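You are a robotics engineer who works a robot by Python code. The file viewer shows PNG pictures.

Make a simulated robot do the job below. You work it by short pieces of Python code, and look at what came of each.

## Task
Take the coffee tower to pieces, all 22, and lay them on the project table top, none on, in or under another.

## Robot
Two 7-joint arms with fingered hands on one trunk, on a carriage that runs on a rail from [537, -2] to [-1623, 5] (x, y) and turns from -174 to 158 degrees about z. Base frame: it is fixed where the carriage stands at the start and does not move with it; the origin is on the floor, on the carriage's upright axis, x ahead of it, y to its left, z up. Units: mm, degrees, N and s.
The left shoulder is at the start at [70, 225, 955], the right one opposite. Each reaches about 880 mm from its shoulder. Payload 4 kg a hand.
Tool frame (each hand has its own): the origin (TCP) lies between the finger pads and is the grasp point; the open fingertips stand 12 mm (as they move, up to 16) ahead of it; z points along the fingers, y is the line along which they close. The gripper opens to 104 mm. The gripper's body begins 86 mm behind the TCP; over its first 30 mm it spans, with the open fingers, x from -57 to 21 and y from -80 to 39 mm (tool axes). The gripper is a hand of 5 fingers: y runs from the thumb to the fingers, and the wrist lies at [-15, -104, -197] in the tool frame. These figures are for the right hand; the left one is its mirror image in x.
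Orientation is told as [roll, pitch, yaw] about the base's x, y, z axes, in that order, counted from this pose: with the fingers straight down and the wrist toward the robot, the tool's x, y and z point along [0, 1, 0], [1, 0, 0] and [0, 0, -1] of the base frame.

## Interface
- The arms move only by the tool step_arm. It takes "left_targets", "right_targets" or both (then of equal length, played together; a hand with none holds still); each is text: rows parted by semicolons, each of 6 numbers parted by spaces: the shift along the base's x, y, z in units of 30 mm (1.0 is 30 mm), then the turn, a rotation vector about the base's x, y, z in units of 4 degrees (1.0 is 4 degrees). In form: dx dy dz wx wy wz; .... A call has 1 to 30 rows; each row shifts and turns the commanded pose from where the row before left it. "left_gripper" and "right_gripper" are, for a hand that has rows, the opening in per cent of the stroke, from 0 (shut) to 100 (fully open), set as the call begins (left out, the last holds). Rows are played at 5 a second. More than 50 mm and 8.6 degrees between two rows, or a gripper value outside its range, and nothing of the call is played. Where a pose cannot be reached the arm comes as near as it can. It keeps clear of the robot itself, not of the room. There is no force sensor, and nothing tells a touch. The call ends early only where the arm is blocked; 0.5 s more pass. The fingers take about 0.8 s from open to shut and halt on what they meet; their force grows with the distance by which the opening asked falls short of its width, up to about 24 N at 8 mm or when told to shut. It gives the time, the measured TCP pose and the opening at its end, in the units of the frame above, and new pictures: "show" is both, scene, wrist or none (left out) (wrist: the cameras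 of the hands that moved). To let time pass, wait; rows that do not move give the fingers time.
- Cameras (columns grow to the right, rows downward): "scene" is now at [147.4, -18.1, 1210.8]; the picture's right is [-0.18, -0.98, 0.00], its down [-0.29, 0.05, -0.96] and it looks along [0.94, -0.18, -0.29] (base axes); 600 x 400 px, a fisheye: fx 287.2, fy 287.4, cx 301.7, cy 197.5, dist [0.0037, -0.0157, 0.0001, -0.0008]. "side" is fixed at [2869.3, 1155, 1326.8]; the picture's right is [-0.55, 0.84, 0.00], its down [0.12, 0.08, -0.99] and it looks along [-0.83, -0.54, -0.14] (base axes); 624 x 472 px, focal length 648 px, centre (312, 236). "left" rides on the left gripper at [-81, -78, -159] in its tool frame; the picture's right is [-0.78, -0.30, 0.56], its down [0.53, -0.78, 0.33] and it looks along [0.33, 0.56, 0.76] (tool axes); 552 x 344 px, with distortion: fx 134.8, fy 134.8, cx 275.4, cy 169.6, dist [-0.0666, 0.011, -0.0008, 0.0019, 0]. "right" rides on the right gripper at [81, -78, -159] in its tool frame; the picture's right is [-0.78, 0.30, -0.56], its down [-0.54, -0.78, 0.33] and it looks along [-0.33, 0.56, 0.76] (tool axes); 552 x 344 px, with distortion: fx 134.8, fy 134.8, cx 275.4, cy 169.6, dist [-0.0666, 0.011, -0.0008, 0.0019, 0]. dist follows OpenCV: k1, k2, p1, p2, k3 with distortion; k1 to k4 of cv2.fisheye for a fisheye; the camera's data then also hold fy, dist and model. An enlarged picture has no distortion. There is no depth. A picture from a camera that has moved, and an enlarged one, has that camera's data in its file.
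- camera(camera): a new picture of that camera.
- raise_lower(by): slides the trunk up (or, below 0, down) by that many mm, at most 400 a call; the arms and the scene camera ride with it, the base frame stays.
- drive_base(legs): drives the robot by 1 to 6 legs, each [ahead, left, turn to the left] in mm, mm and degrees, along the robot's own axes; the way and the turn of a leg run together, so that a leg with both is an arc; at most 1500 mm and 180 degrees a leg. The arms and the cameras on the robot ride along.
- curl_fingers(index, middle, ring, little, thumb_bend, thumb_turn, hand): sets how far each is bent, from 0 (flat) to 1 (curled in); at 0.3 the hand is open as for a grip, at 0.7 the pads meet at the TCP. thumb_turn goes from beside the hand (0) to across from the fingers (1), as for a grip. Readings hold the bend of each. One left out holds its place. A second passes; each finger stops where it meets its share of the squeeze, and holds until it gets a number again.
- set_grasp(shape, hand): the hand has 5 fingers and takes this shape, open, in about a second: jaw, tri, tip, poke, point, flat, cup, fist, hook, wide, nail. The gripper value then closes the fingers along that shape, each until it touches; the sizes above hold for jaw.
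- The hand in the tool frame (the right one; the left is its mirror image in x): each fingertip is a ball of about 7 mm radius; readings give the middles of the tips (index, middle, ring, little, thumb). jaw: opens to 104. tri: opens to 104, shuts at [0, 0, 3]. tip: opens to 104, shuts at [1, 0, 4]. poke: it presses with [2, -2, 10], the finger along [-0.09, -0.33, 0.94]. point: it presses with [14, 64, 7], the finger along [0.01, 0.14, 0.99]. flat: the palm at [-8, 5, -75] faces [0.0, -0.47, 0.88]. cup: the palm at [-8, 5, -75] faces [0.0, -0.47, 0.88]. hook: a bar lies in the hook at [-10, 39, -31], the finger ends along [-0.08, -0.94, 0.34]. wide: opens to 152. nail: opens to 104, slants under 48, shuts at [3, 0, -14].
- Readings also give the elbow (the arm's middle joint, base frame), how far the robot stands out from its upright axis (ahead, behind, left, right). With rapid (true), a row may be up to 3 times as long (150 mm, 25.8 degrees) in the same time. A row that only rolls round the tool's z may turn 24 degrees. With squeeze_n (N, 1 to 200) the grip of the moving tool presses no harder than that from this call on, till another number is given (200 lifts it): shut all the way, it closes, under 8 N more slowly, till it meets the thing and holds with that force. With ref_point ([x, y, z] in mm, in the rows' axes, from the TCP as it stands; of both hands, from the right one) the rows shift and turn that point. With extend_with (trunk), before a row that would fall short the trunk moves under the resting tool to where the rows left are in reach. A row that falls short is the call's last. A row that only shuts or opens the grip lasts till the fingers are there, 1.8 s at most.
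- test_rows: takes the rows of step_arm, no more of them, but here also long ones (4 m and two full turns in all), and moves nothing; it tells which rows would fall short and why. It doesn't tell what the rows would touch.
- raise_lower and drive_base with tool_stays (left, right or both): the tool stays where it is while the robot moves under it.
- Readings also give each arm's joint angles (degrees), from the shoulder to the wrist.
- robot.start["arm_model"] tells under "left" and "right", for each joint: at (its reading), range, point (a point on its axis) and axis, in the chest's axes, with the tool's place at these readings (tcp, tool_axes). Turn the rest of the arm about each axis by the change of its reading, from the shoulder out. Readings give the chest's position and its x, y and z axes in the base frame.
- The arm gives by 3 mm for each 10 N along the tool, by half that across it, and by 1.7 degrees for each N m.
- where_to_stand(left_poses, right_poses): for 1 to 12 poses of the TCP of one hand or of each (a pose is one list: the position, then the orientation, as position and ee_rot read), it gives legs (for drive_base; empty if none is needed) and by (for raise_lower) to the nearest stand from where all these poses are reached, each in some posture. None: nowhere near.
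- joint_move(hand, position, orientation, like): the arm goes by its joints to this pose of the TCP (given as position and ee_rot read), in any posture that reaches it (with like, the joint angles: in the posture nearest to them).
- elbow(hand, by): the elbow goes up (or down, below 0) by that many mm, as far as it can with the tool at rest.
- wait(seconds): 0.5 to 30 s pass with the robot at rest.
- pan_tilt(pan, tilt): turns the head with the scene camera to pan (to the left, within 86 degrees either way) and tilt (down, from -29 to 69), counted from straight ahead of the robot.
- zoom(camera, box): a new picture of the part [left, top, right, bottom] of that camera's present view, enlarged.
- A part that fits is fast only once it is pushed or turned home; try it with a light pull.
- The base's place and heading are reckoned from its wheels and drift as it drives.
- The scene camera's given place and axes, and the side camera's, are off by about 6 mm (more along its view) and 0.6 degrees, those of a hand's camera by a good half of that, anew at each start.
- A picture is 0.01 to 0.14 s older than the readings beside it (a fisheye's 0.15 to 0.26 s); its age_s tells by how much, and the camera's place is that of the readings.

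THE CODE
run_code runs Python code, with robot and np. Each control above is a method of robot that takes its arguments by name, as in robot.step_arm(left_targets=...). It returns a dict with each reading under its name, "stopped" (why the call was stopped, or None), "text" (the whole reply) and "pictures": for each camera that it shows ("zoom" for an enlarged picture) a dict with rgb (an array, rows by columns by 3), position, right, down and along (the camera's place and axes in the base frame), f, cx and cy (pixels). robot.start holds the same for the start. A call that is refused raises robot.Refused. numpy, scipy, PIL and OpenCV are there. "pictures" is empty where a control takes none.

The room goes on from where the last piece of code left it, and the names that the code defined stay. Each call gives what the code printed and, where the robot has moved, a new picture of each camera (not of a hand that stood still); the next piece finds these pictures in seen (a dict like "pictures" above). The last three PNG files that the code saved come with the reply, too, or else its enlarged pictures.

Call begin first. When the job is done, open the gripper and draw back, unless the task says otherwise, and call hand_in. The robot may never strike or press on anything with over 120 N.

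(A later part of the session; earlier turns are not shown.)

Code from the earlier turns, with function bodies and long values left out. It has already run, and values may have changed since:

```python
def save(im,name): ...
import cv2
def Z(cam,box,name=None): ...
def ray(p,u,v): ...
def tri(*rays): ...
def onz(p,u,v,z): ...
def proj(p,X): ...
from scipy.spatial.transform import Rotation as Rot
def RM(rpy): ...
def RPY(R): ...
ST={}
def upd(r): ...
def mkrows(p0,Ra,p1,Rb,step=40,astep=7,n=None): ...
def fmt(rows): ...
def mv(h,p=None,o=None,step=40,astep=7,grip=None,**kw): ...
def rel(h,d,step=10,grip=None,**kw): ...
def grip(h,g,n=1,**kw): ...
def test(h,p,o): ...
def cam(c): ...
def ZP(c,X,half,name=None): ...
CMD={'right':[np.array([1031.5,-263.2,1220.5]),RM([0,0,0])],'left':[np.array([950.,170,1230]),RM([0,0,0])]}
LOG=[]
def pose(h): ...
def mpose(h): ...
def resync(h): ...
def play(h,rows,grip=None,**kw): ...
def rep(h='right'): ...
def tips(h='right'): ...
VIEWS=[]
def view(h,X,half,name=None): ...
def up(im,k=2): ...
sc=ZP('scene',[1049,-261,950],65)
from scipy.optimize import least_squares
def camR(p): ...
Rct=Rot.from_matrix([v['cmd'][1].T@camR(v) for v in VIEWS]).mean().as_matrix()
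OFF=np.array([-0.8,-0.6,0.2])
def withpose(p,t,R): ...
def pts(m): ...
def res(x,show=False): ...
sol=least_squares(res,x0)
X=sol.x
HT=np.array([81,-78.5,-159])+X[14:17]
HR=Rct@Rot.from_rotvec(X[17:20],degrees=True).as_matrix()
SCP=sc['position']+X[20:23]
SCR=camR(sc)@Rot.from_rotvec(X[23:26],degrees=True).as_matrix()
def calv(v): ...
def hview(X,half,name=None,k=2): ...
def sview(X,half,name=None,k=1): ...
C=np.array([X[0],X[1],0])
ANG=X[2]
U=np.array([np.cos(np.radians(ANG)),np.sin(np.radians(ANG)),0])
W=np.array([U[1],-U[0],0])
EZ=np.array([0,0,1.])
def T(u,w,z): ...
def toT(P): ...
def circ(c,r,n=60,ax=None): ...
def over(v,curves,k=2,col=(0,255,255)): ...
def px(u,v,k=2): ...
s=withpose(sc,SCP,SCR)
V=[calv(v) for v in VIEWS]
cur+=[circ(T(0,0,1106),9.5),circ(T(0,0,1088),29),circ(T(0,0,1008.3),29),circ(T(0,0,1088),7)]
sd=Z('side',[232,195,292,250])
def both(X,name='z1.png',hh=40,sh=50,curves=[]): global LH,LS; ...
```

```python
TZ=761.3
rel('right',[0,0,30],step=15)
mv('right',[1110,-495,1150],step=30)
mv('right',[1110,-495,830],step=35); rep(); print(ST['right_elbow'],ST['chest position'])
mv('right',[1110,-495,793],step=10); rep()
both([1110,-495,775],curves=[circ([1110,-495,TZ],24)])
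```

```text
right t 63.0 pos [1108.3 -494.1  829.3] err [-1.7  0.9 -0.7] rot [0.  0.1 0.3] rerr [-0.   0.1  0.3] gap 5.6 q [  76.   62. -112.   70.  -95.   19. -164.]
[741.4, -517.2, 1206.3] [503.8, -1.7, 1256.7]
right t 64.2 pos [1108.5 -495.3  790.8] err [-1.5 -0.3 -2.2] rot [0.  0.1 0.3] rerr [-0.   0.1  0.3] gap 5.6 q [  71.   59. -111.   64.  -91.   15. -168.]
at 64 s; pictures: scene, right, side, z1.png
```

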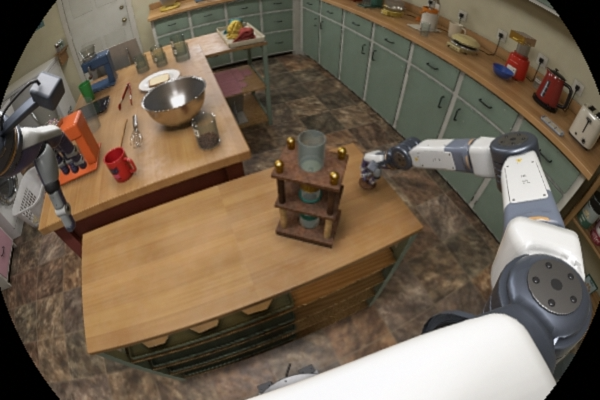

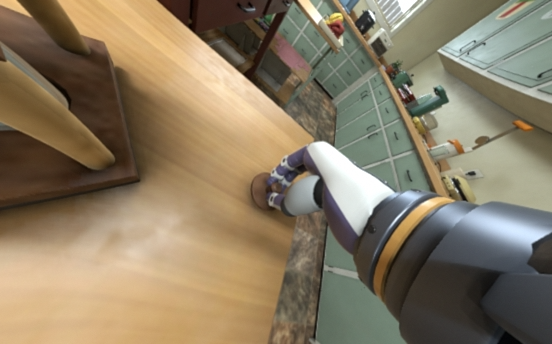

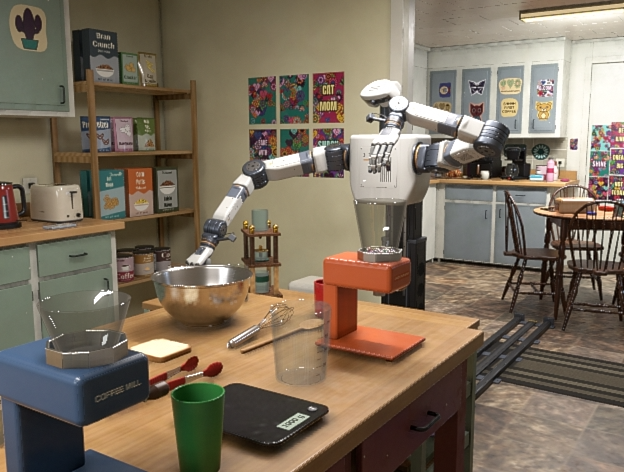

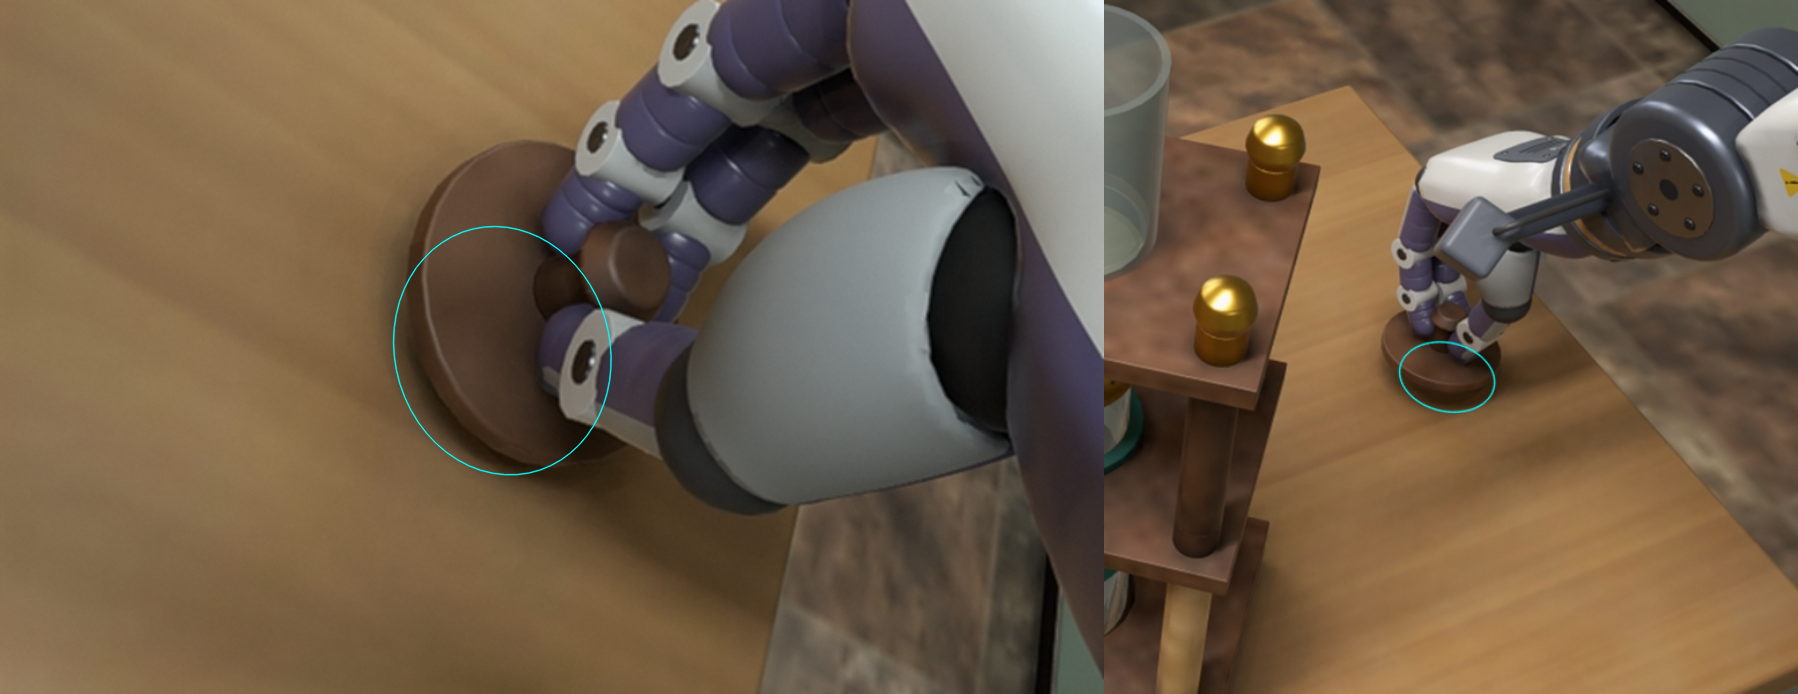

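```python
def hfix(box=(235,165,327,222)):
    return Z('right',box)
def gray(p): return cv2.cvtColor(p['rgb'],cv2.COLOR_RGB2GRAY)
def flow(a,b,pts):
    q,st,e=cv2.calcOpticalFlowPyrLK(gray(a),gray(b),np.float32(pts).reshape(-1,1,2),None,winSize=(31,31),maxLevel=2)
    return q.reshape(-1,2)-np.float32(pts)
f0=hfix(); fr=[f0['rgb']]
for i in range(5):
    rel('right',[0,0,-1.5]); f=hfix(); fr.append(f['rgb'])
    print(CMD['right'][0][2],ST['right_position'],np.abs(cv2.GaussianBlur(gray(f),(0,0),1.5).astype(float)-cv2.GaussianBlur(gray(f0),(0,0),1.5)).mean(),ST['right_finger_gap']); f0=f
save(np.vstack([np.hstack(fr[:3]),np.hstack(fr[3:])]),'z1.png')
```

```text
791.5 [1110.5, -495.3, 790.4] 15.194936933550515 5.6
790.0 [1110.0, -494.5, 788.8] 9.982280833646577 5.6
788.5 [1109.4, -494.7, 787.4] 4.72841227080984 5.6
787.0 [1110.1, -493.7, 786.9] 1.7774714948001504 5.6
785.5 [1110.4, -493.6, 786.5] 4.404189115816731 5.6
at 67 s; pictures: scene, right, side, z1.png
```

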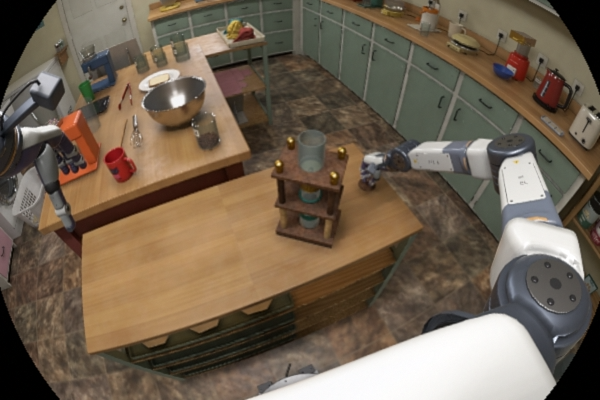

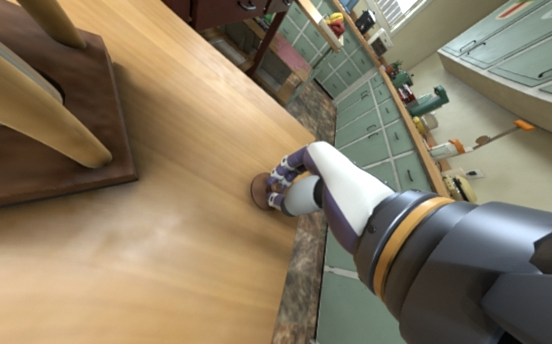

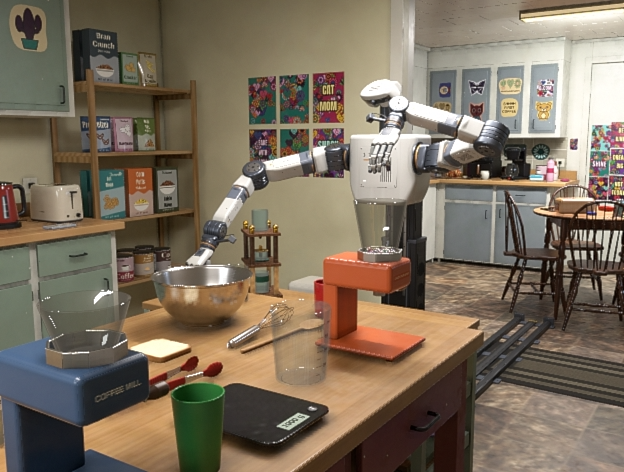

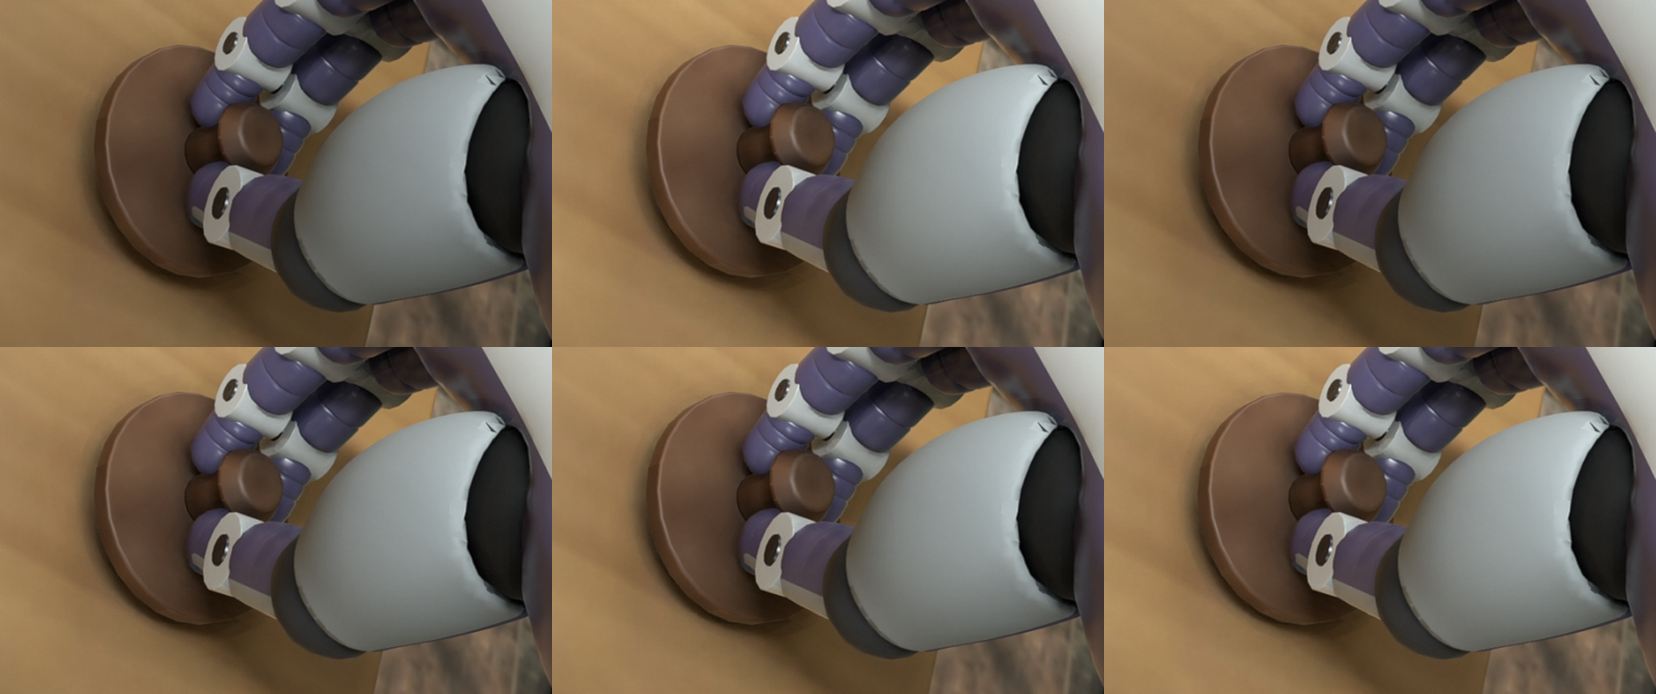

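```python
rel('right',[0,0,1])
grip('right',38,2); rel('right',[0,0,45],step=12); rep()
both([1110,-495,775],curves=[circ([1110,-495,TZ+11],29)])
mv('right',[1090,-495,1150],step=40); rep()
AM=robot.start['arm_model']
def fk(h,q,chest=None):
    m=AM[h]; Rr=np.eye(3); t=np.zeros(3); P=[]
    for i in range(7):
        p=np.array(m['point'][i]); a=np.array(m['axis'][i]); a=a/np.linalg.norm(a)
        P.append(Rr@p+t)
        Ri=Rot.from_rotvec(a*np.radians(q[i]-m['at'][i])).as_matrix()
        t=Rr@(p-Ri@p)+t; Rr=Rr@Ri
    ch=np.array([503.5,-1.3,1255.5]) if chest is None else chest
    return Rr@np.array(m['tcp'])+t+ch, Rr@np.array(m['tool_axes']).T, np.array(P)+ch
print(fk('right',ST['right_joint angles']),ST['right_elbow'])
def ik(h,P,R,q0,w=0.02):
    lo,hi=np.array(AM[h]['range']).T
    def f(q):
        p,Rr,_=fk(h,q); return np.r_[p-P,Rot.from_matrix(Rr@R.T).as_rotvec(degrees=True)*3,w*(q-q0)]
    s=least_squares(f,np.clip(q0,lo+1,hi-1),bounds=(lo,hi)); return s.x,np.linalg.norm(s.fun[:6])
q=np.array(ST['right_joint angles'])
for P,o in [(T(0,0,1058),[55,0,-41]),(T(0,0,1058),[55,0,0]),([1000,50,790],[-35,0,0]),([1000,50,790],[-35,0,40]),([980,-480,790],[-35,0,0]),([1000,50,790],[-35,0,-30])]:
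    print(P,o,*ik('right',np.array(P),RM(o),q)); print('   ',test('right',P,o)[:260].split('\n')[0])
```

```text
right t 70.6 pos [1108.8 -494.4  830.8] err [-1.2  0.6 -0.7] rot [0.  0.1 0.3] rerr [-0.   0.1  0.3] gap 40.2 q [  78.   62. -115.   70.  -94.   19. -164.]
right t 72.8 pos [1090.2 -496.6 1150.3] err [ 0.2 -1.6  0.3] rot [0.  0.  0.3] rerr [-0.  -0.   0.3] gap 40.2 q [ 107.   75.  -96.   86.  -93.   64. -169.]
(array([1091.38, -495.19, 1147.44]), array([[-0.01,  1.  ,  0.  ],
       [ 1.  ,  0.01,  0.  ],
       [ 0.  ,  0.  , -1.  ]]), array([[ 573.5 , -156.3 , 1255.5 ],
       [ 573.5 , -226.3 , 1255.5 ],
       [ 598.04, -324.98, 1263.08],
       [ 674.41, -550.27, 1284.43],
       [ 776.78, -551.11, 1304.58],
       [ 986.91, -510.97, 1344.68],
       [1020.03, -510.71, 1300.79]])) [675.1, -554.3, 1286.1]
[1056.36 -251.52 1058.  ] [55, 0, -41] [  43.33   74.86  -58.48  129.25 -164.     49.17  -43.25] 0.16024015395177701
    every row is in reach
[1056.36 -251.52 1058.  ] [55, 0, 0] [  78.03   76.68  -92.74  104.33  -47.72   22.58 -168.14] 0.025697290928090987
    every row is in reach
[1000, 50, 790] [-35, 0, 0] [  66.82  -14.06 -118.56   65.37 -141.06   94.13  -94.73] 0.02145978618588668
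    every row is in reach
[1000, 50, 790] [-35, 0, 40] [  69.08    0.71 -121.05   89.12 -164.     76.63 -111.82] 0.029991541093119686
    every row is in reach
[980, -480, 790] [-35, 0, 0] [  89.5    55.58 -147.     99.85 -164.     57.2   -94.24] 14.817643493167784
    right hand would fall short: row 9, 10 (row 9: joint 5 at its end (1 is at the shoulder); short by 25.0 mm and 2.0 degrees; another posture of the arm reaches the last pose; with extend_with the robot looks for a place from which the rows are in reach)
[1000, 50, 790] [-35, 0, -30] [  55.46  -23.    -97.1    36.49 -150.25  104.92  -94.04] 0.36044382209399695
    right hand would fall short: row 17 (row 17: the arm would meet the robot's body; short by 20.0 mm and 1.0 degrees; the last pose is in reach with the trunk moved by -100.0 mm; with extend_with the robot looks for a place from which the rows are in reach)
at 73 s; pictures: scene, right, side, z1.png
```

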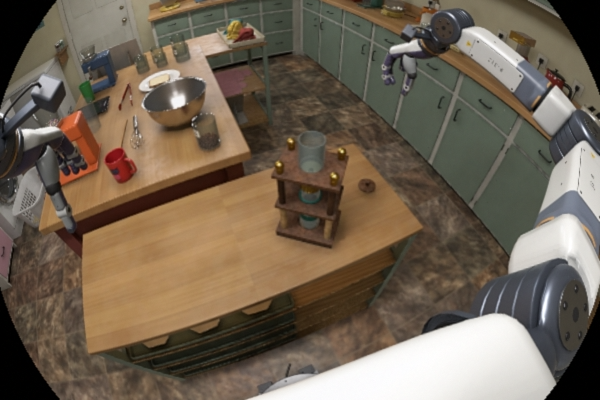

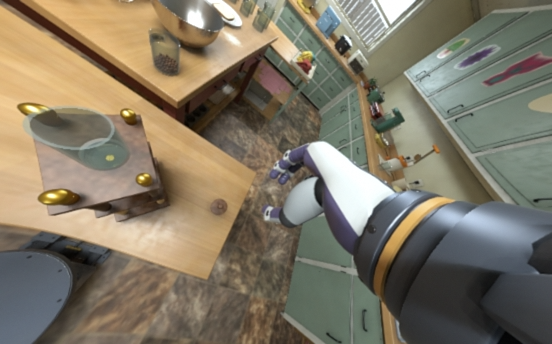

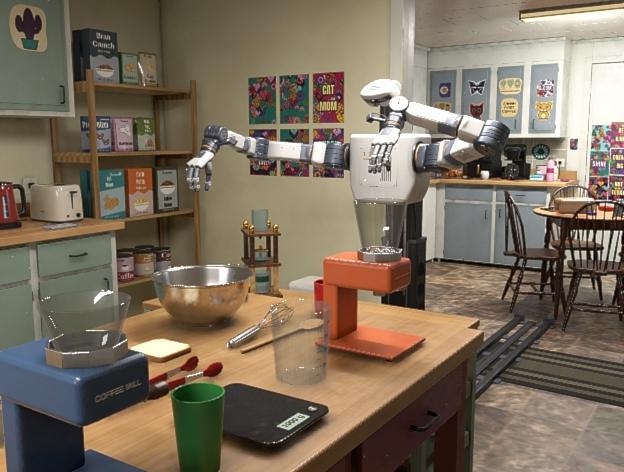

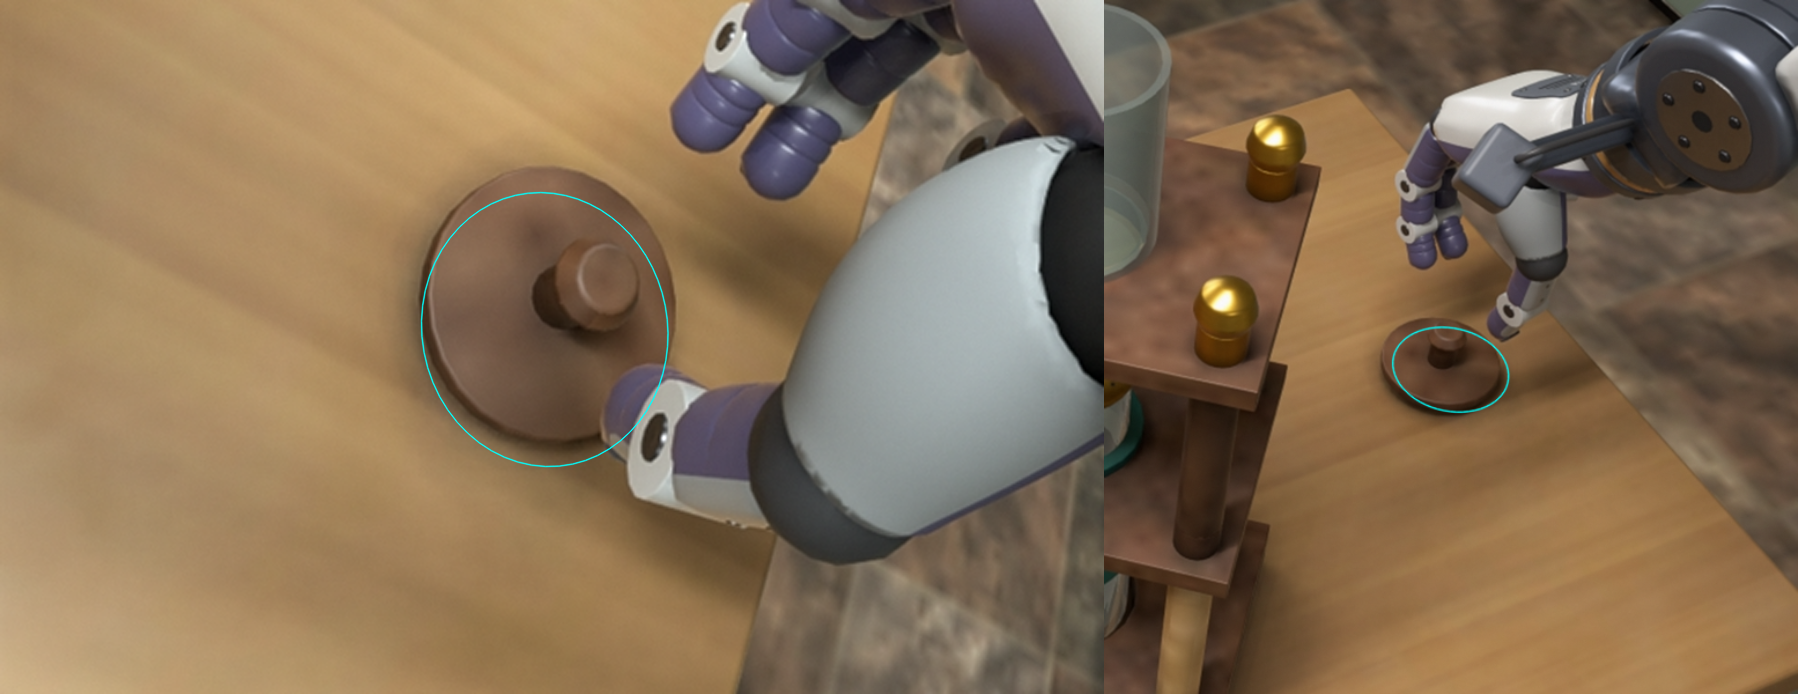

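```python
POST={'R':(-62,42),'N':(-62,-42.3),'L':(61.3,-42.5),'F':(62,42)}
def capcur(n): return [circ(T(*POST[n],1029),10.3),circ(T(*POST[n],1008.5),8.8)]
mv('right',T(*POST['R'],1130),[0,0,-5],grip=40); 
mv('right',T(*POST['R'],1060),step=20)
mv('right',T(*POST['R'],1025.5),step=8); rep()
both(T(*POST['R'],1025),curves=capcur('R'),hh=30)
```

```text
right t 76.9 pos [1045.9 -325.5 1026.7] err [-1.3   0.34  1.2 ] rot [-0.2  0.3 -4.9] rerr [-0.17  0.32  0.1 ] gap 41.3 q [  95.   71. -103.  116. -123.   61. -120.]
at 77 s; pictures: scene, right, side, z1.png
```

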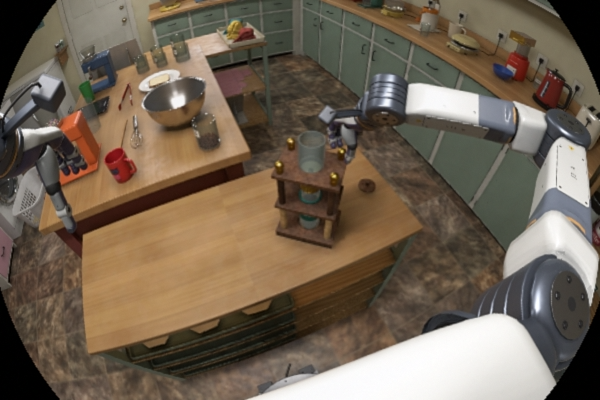

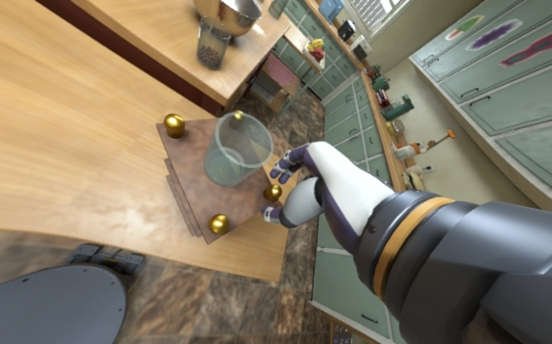

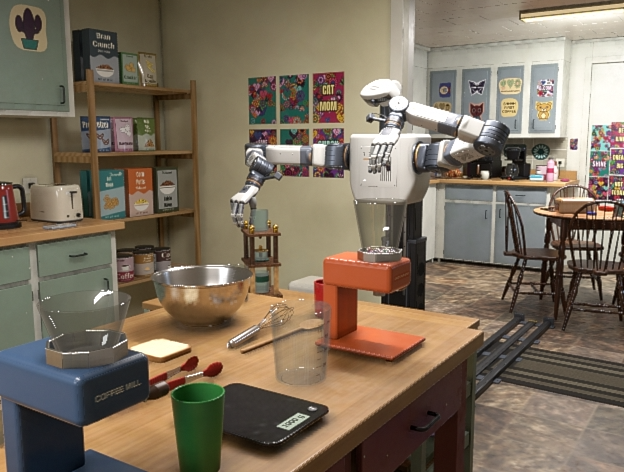

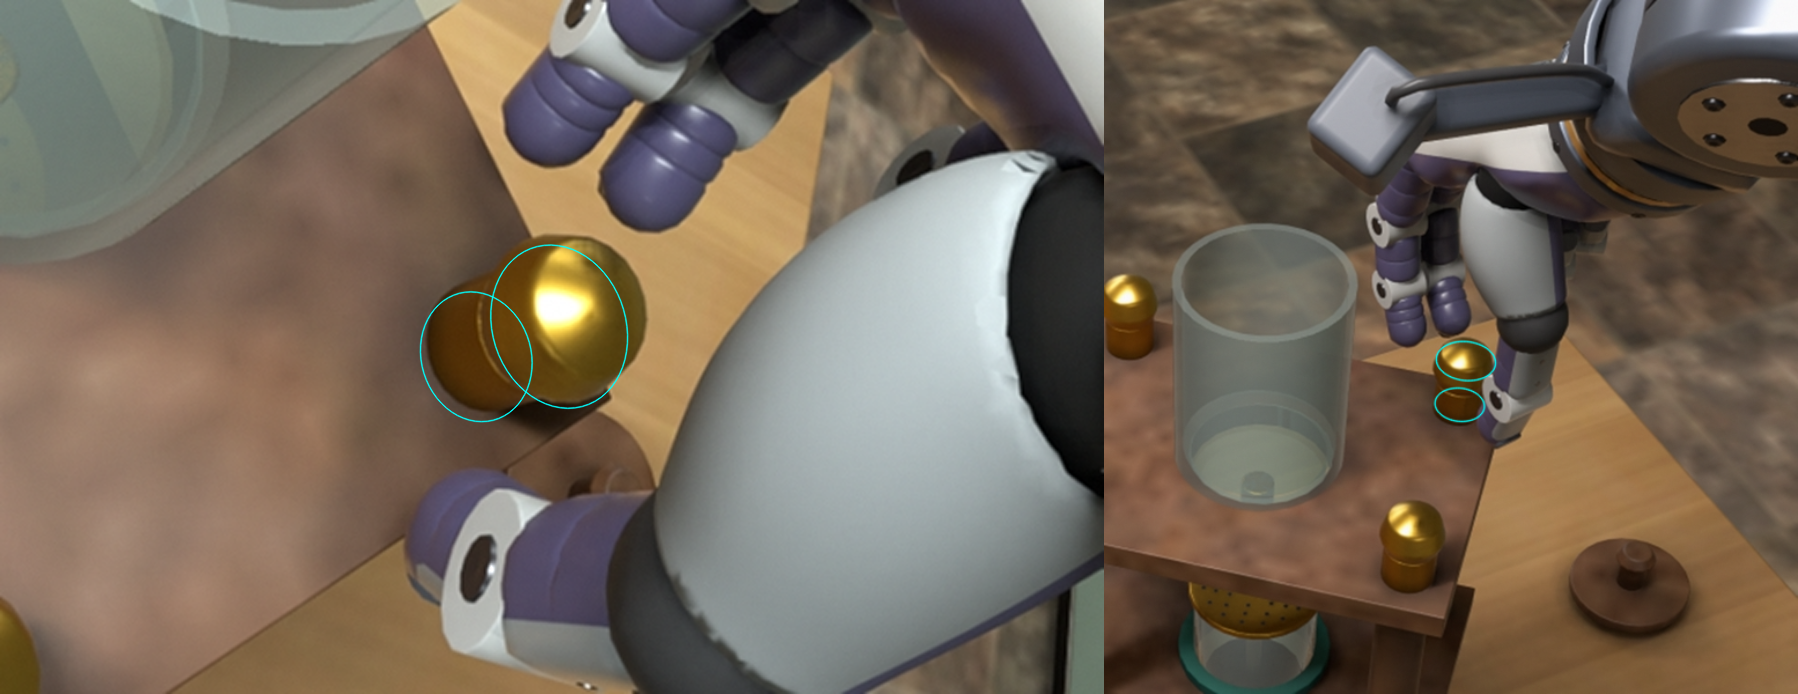

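```python
rel('right',[0.5,-0.5,-0.5])
grip('right',0,2,squeeze_n=10); rep(); tips()
rel('right',[0,0,6],step=2); rep(); tips()
both(T(*POST['R'],1025),curves=capcur('R'),hh=30)
p=Z('side',[225,195,285,245],'z2.png')
```

```text
right t 79.2 pos [1047.  -326.5 1026.1] err [-0.7  -0.16  1.1 ] rot [-0.2  0.3 -4.9] rerr [-0.17  0.32  0.1 ] gap 12.4 q [  95.   71. -103.  116. -124.   61. -120.]
   tri 12.4 [[9.3, 10.7, 3.9], [-7.8, 11.2, 4.4], [-25.1, -7.1, -55.7], [-35.7, -8.3, -61.8], [-0.1, -16.0, 3.2]] [0.67, 0.67, 0.95, 0.97, 0.64, 1.0]
right t 80.3 pos [1047.1 -325.9 1030.3] err [-0.6   0.44 -0.7 ] rot [-0.1  0.1 -4.8] rerr [-0.09  0.11  0.2 ] gap 11.6 q [  96.   71. -102.  116. -123.   61. -120.]
   tri 11.6 [[9.0, 10.4, 3.4], [-8.6, 11.0, 2.3], [-24.4, -6.5, -63.8], [-36.0, -7.4, -69.0], [0.1, -14.9, 3.3]] [0.67, 0.68, 1.0, 1.0, 0.64, 1.0]
at 80 s; pictures: scene, right, side, z1.png, z2.png
```

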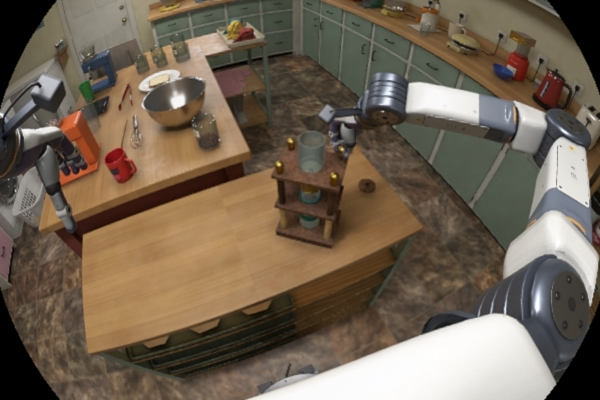

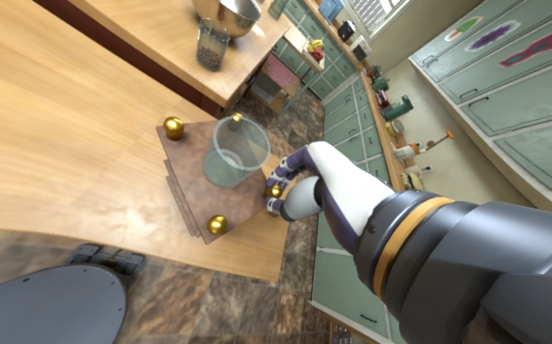

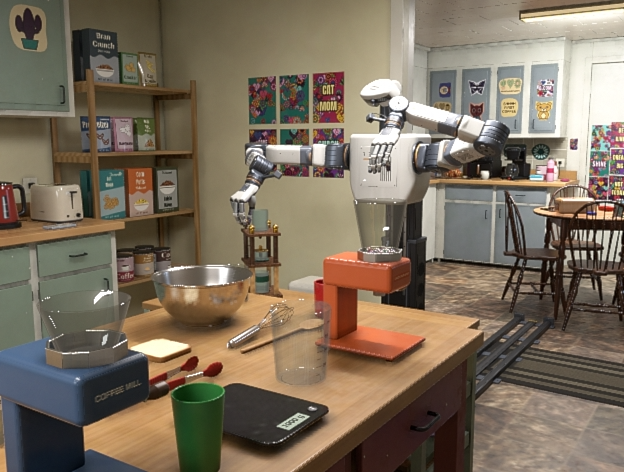

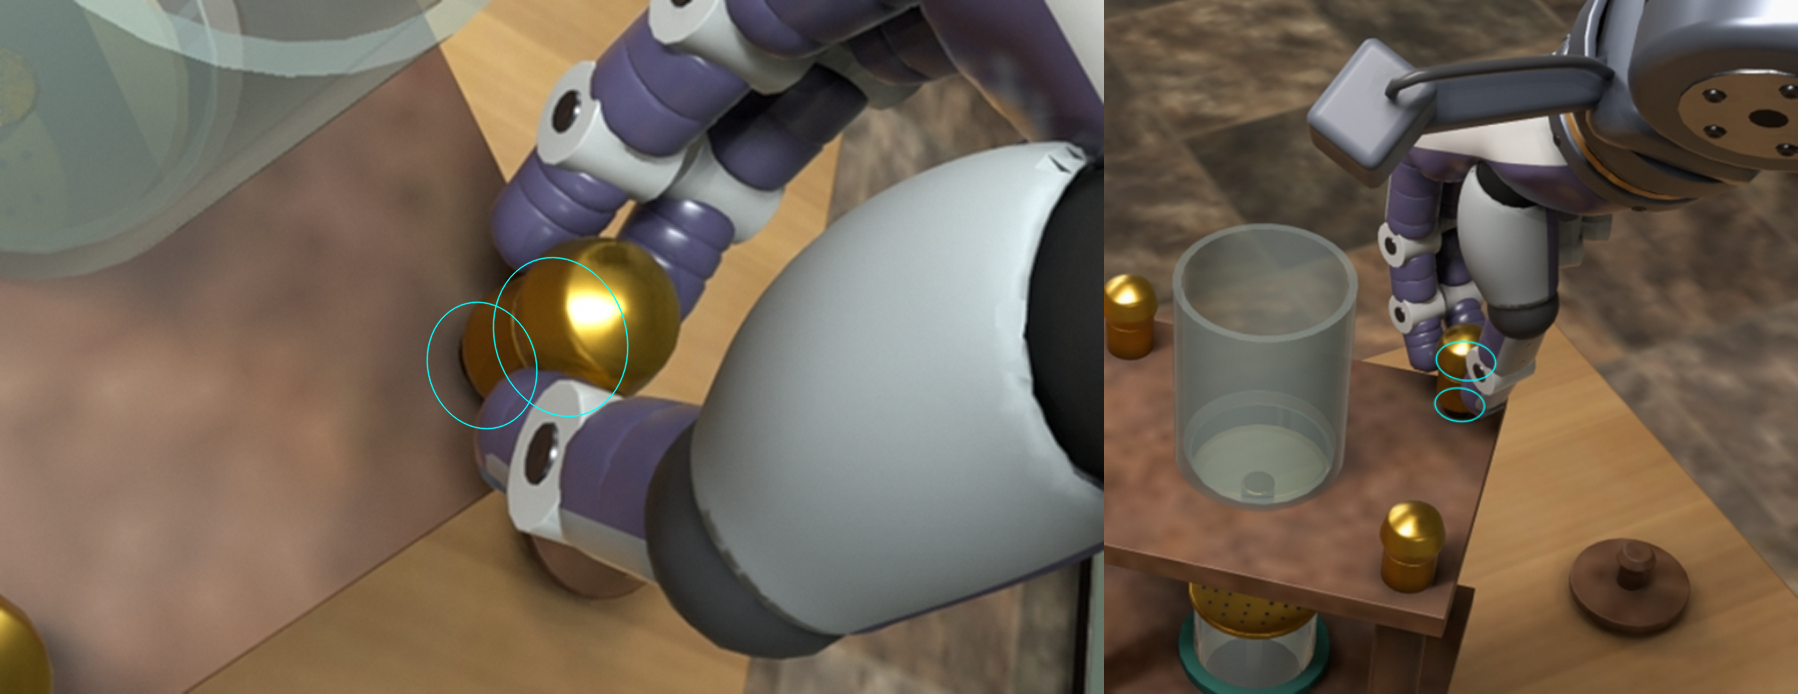

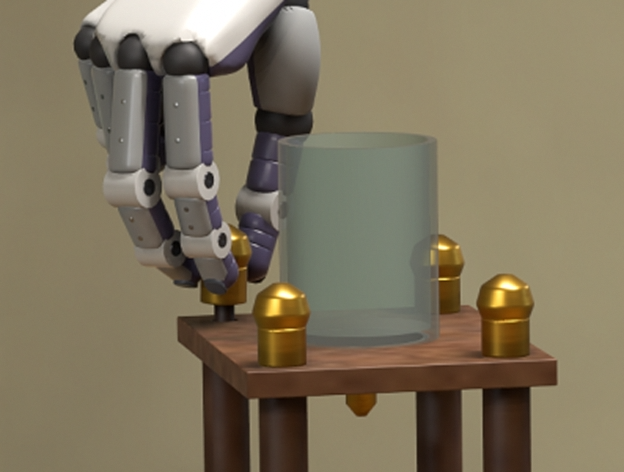

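```python
rel('right',[0,0,24],step=4); rep(); tips()
both(T(*POST['R'],1030),curves=[circ(T(*POST['R'],1018),4),circ(T(*POST['R'],1008.5),4)],hh=30)
p=Z('side',[225,195,285,245],'z2.png')
print(test('right',[1200,-500,778],[0,0,-15]).split('\n')[0])
```

```text
right t 81.9 pos [1046.2 -326.6 1054.4] err [-1.5  -0.26 -0.6 ] rot [-0.1  0.1 -4.8] rerr [-0.09  0.11  0.2 ] gap 11.3 q [  98.   71. -100.  116. -119.   64. -122.]
   tri 11.3 [[7.9, 10.0, 3.3], [-8.9, 10.8, 3.4], [-25.0, -3.9, -66.2], [-36.4, -5.6, -70.4], [0.1, -14.9, 3.3]] [0.68, 0.68, 1.0, 1.0, 0.64, 1.0]
every row is in reach
at 82 s; pictures: scene, right, side, z1.png, z2.png
```

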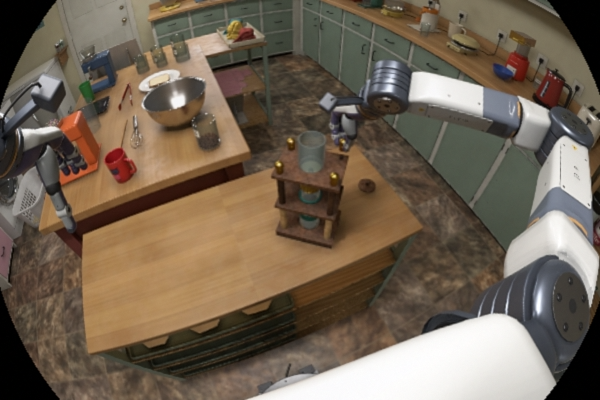

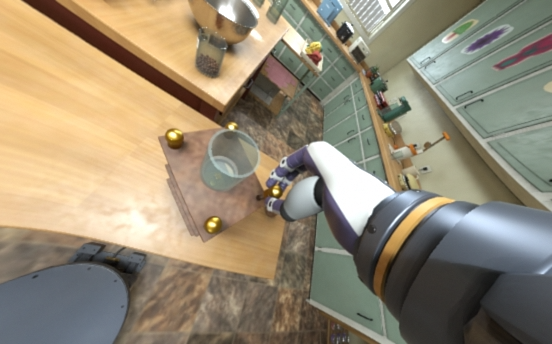

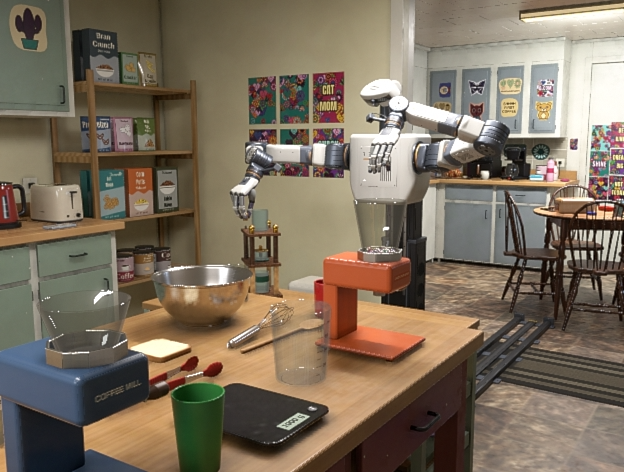

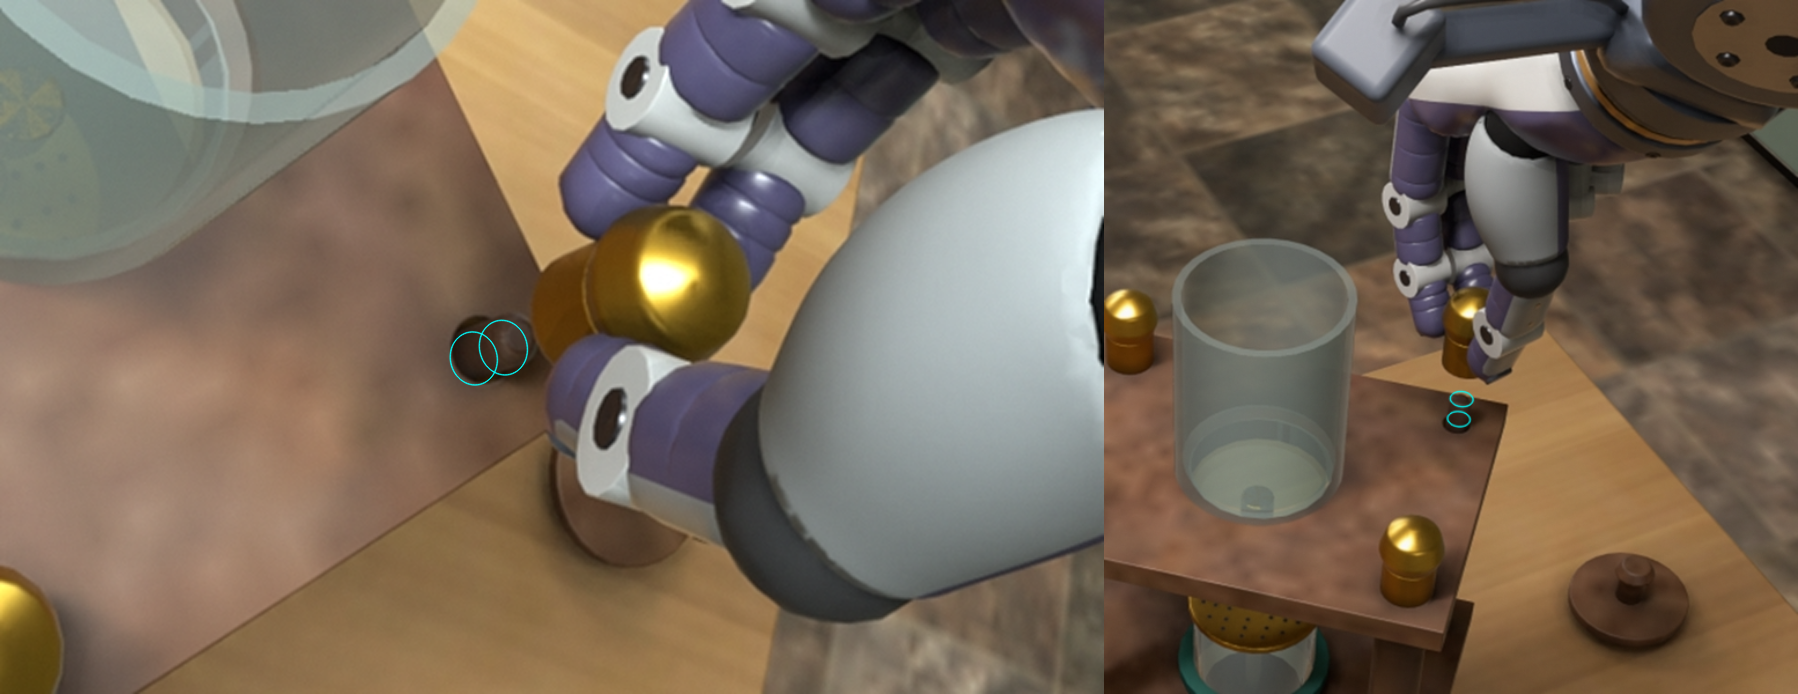

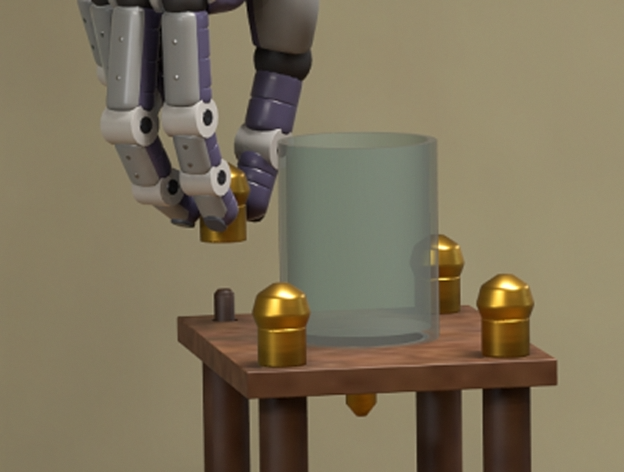

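```python
def safe(h,p,o):
    t=test(h,p,o)
    if not t.startswith('every'): raise RuntimeError(t[:400])
def go(p,o=None,step=35,h='right',**kw):
    safe(h,p,pose(h)[1] if o is None else o); return mv(h,p,o,step=step,**kw)
def setdown(xy,z,o,zhi,g=38,up_=45,look=True,name='z1.png'):
    p,_=pose('right')
    if p[2]<zhi-1: go([p[0],p[1],zhi],step=25)
    go([xy[0],xy[1],zhi],o); go([xy[0],xy[1],z+25]); mv('right',[xy[0],xy[1],z+4],step=7); e0=mpose('right')[0][2]-CMD['right'][0][2]
    mv('right',[xy[0],xy[1],z],step=1.5); print('z held back by',round(mpose('right')[0][2]-CMD['right'][0][2]-e0,1)); rep()
    grip('right',g,2,squeeze_n=10); rel('right',[0,0,up_],step=10)
    if look: both([xy[0],xy[1],z],name=name)
setdown([1215,-505],777.8,[0,0,-15],1100)
```

```text
z held back by 1.2
right t 90.4 pos [1213.3 -501.4  789.9] err [-1.7  3.6 12.1] rot [ -0.3  -0.2 -15.4] rerr [-0.34 -0.11 -0.4 ] gap 11.5 q [  63.   36.  -87.   25.  -93.   28. -172.]
at 94 s; pictures: scene, right, side, z1.png
```

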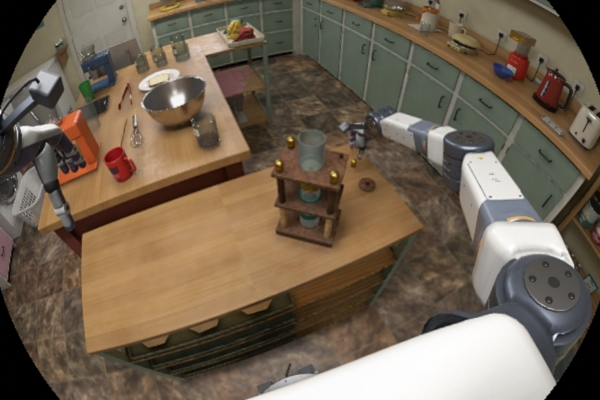

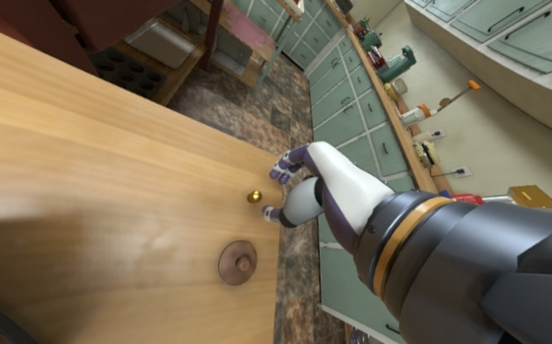

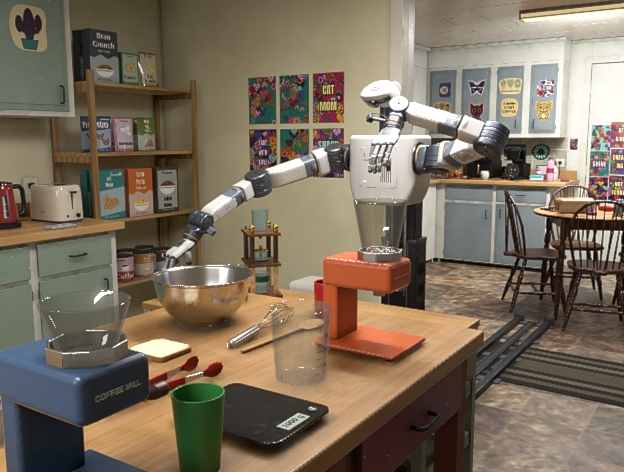

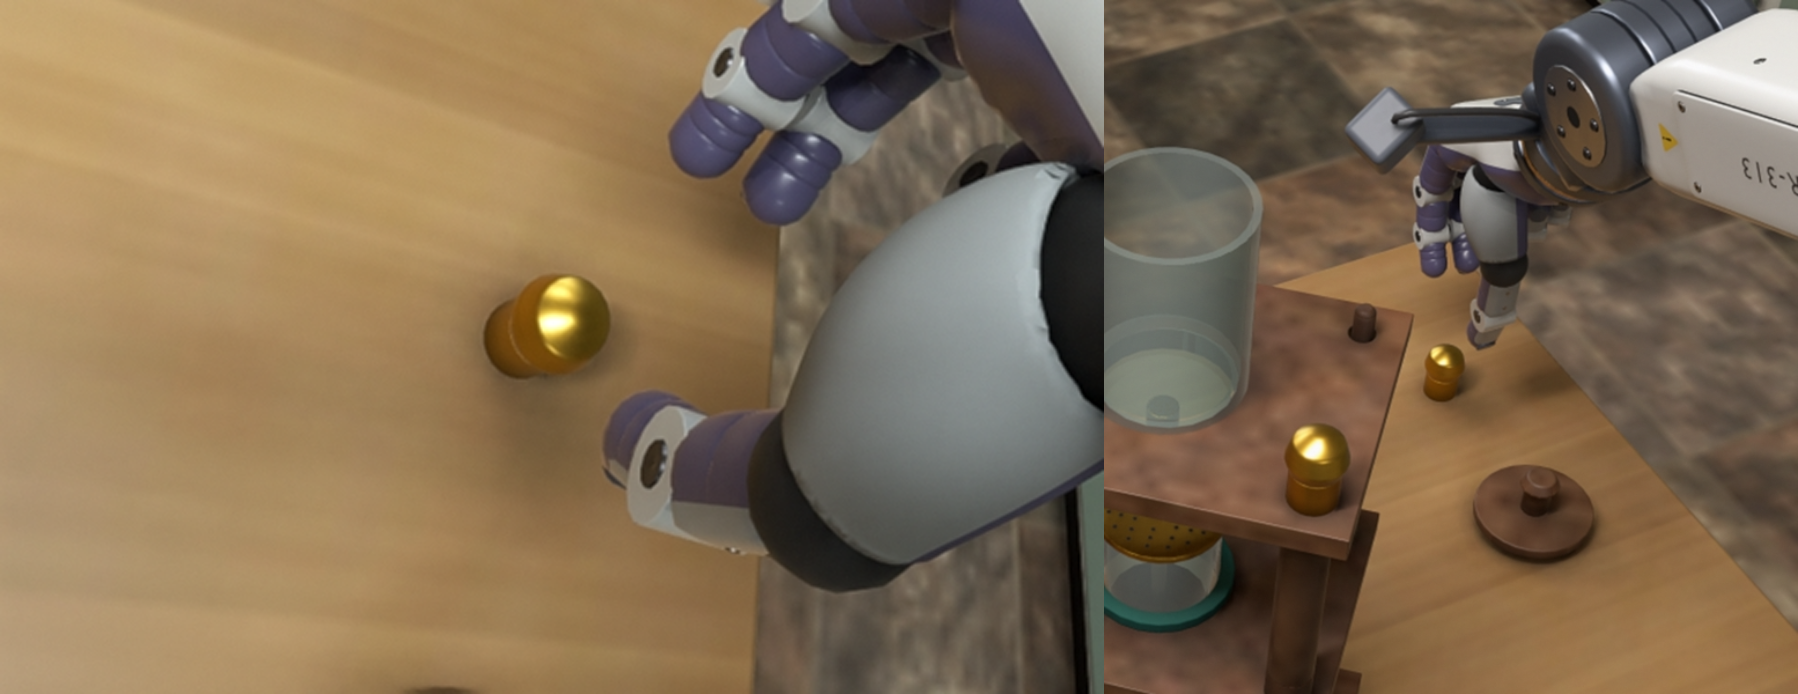

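```python
for l in LOG[-9:]: print(l[1],l[2],l[3])
print(ST['text'])
rep()
```

```text
[1047.7  -326.34 1031.  ] [-0.6   0.44 -0.7 ] [-0.09  0.11  0.2 ]
[1047.7  -326.34 1055.  ] [-1.5  -0.26 -0.6 ] [-0.09  0.11  0.2 ]
[1047.7  -326.34 1100.  ] [-1.9   1.34 -0.4 ] [-0.08  0.21  0.1 ]
[1215. -505. 1100.] [ 0.7 -0.  -1.6] [ 0.05 -0.22  0.1 ]
[1215.  -505.   802.8] [0.7 0.6 0.4] [ 0.05 -0.22  0.1 ]
[1215.  -505.   781.8] [-2.2  3.1 10.9] [-0.41  0.01 -0.2 ]
[1215.  -505.   777.8] [-1.7  3.6 12.1] [-0.34 -0.11 -0.4 ]
[1215.  -505.   777.8] [-1.8  3.3 12.5] [-0.48  0.13 -0.4 ]
[1215.  -505.   822.8] [-3.   2.  11.4] [-0.48  0.13 -0.4 ]
time_s: 93.5
left_position: [948.6, 170.8, 1229.1]
left_ee_rot: [-0.1, -0.1, -0.1]
left_finger_gap: 103.8
left_shape: jaw
left_bend: [0.3, 0.3, 0.3, 0.3, 0.3, 0.97]
left_fingertips: [[-5.9, 58.5, 2.4], [10.3, 59.8, 3.3], [28.2, 60.3, -0.3], [42.3, 56.6, -19.5], [0.0, -59.2, 1.9]]
left_joint angles: [108.0, 53.2, -73.6, 128.5, 81.8, -97.8, 73.2]
left_elbow: [783.3, 482.8, 1329.0]
right_position: [1212.0, -503.0, 834.2]
right_ee_rot: [-0.5, 0.0, -15.4]
right_finger_gap: 39.9
right_shape: tri
right_bend: [0.54, 0.55, 0.95, 0.97, 0.54, 1.0]
right_fingertips: [[9.2, 26.4, 4.3], [-9.4, 26.9, 3.6], [-24.9, -6.5, -55.6], [-36.1, -8.9, -61.4], [0.3, -28.4, 3.2]]
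right_joint angles: [67.9, 43.3, -91.5, 39.3, -100.6, 31.2, -159.9]
right_elbow: [815.2, -446.5, 1154.1]
right joints allow a turn about the tool's z of: [60.0, 0.0]
trunk travel left (down, up): [-749.0, 191.0]
robot x, y, heading: [505.9, 2.6, -0.1]
stands out: [770.0, 2347.0, 556.0, 566.0]
chest position: [504.3, -1.6, 1254.4]
chest axes: [[1.0, -0.0026, 0.0001], [0.0026, 1.0, 0.0], [-0.0001, 0.0, 1.0]]
head pan, tilt: [-25.0, 50.0]
right t 93.5 pos [1212.  -503.   834.2] err [-3.   2.  11.4] rot [ -0.5   0.  -15.4] rerr [-0.48  0.13 -0.4 ] gap 39.9 q [  68.   43.  -92.   39. -101.   31. -160.]
at 94 s; pictures: none, as the robot has not moved
```

```python
CMD['right'][0]+=np.array([-2.2,2.8,11.7]); CMD['right'][1]=Rot.from_rotvec([-0.4,0.1,-0.4],degrees=True).as_matrix()@CMD['right'][1]
def play(h,rows,grip=None,tol=4.5,**kw):
    for i in range(0,len(rows),30):
        rr=rows[i:i+30]
        a={h+'_targets':fmt(rr)}
        if grip is not None: a[h+'_gripper']=grip
        r=upd(robot.step_arm(**a,**kw))
        for x in rr:
            CMD[h][0]=CMD[h][0]+x[:3]*30; CMD[h][1]=Rot.from_rotvec(x[3:]*4,degrees=True).as_matrix()@CMD[h][1]
        LOG.append((h,CMD[h][0].copy(),mpose(h)[0]-CMD[h][0],Rot.from_matrix(mpose(h)[1]@CMD[h][1].T).as_rotvec(degrees=True)))
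        extra=[l for l in r['text'].split('\n') if not l.startswith(('time_s','left_','right_','trunk travel','robot x','stands out','chest','head pan','right joints allow','left joints allow'))]
        if extra: print('NOTE',extra)
        if r['stopped'] or extra or np.abs(LOG[-1][2]).max()>tol or np.abs(LOG[-1][3]).max()>1.5:
            rep(h); raise RuntimeError('move not as planned: %s'%r['stopped'])
    return r
def bias(n=6,h='right'):
    L=[l for l in LOG if l[0]==h][-n:]; return np.mean([l[2] for l in L],0),np.mean([l[3] for l in L],0)
go([1150,-480,1130],[0,0,-20])
go(T(*POST['N'],1130),[0,0,-40],grip=38); rep()
go(T(*POST['N'],1060),step=20)
mv('right',T(*POST['N'],1025),step=8); rep(); print(bias(4))
both(T(*POST['N'],1025),curves=capcur('N'),hh=30)
```

```text
right t 97.9 pos [ 982.3 -269.7 1132.2] err [-1.42  0.68  2.2 ] rot [  0.3  -0.2 -40.2] rerr [ 0.1  -0.35 -0.2 ] gap 39.9 q [ 104.   59.  -91.  128. -113.  105.  -77.]
right t 100.6 pos [ 983.1 -271.3 1024.5] err [-0.62 -0.92 -0.5 ] rot [  0.3   0.  -39.9] rerr [ 0.23 -0.19  0.1 ] gap 39.9 q [  91.   59.  -99.  129. -129.   96.  -70.]
(array([-1.41, -0.44,  0.2 ]), array([ 0.15, -0.16,  0.1 ]))
at 101 s; pictures: scene, right, side, z1.png
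```

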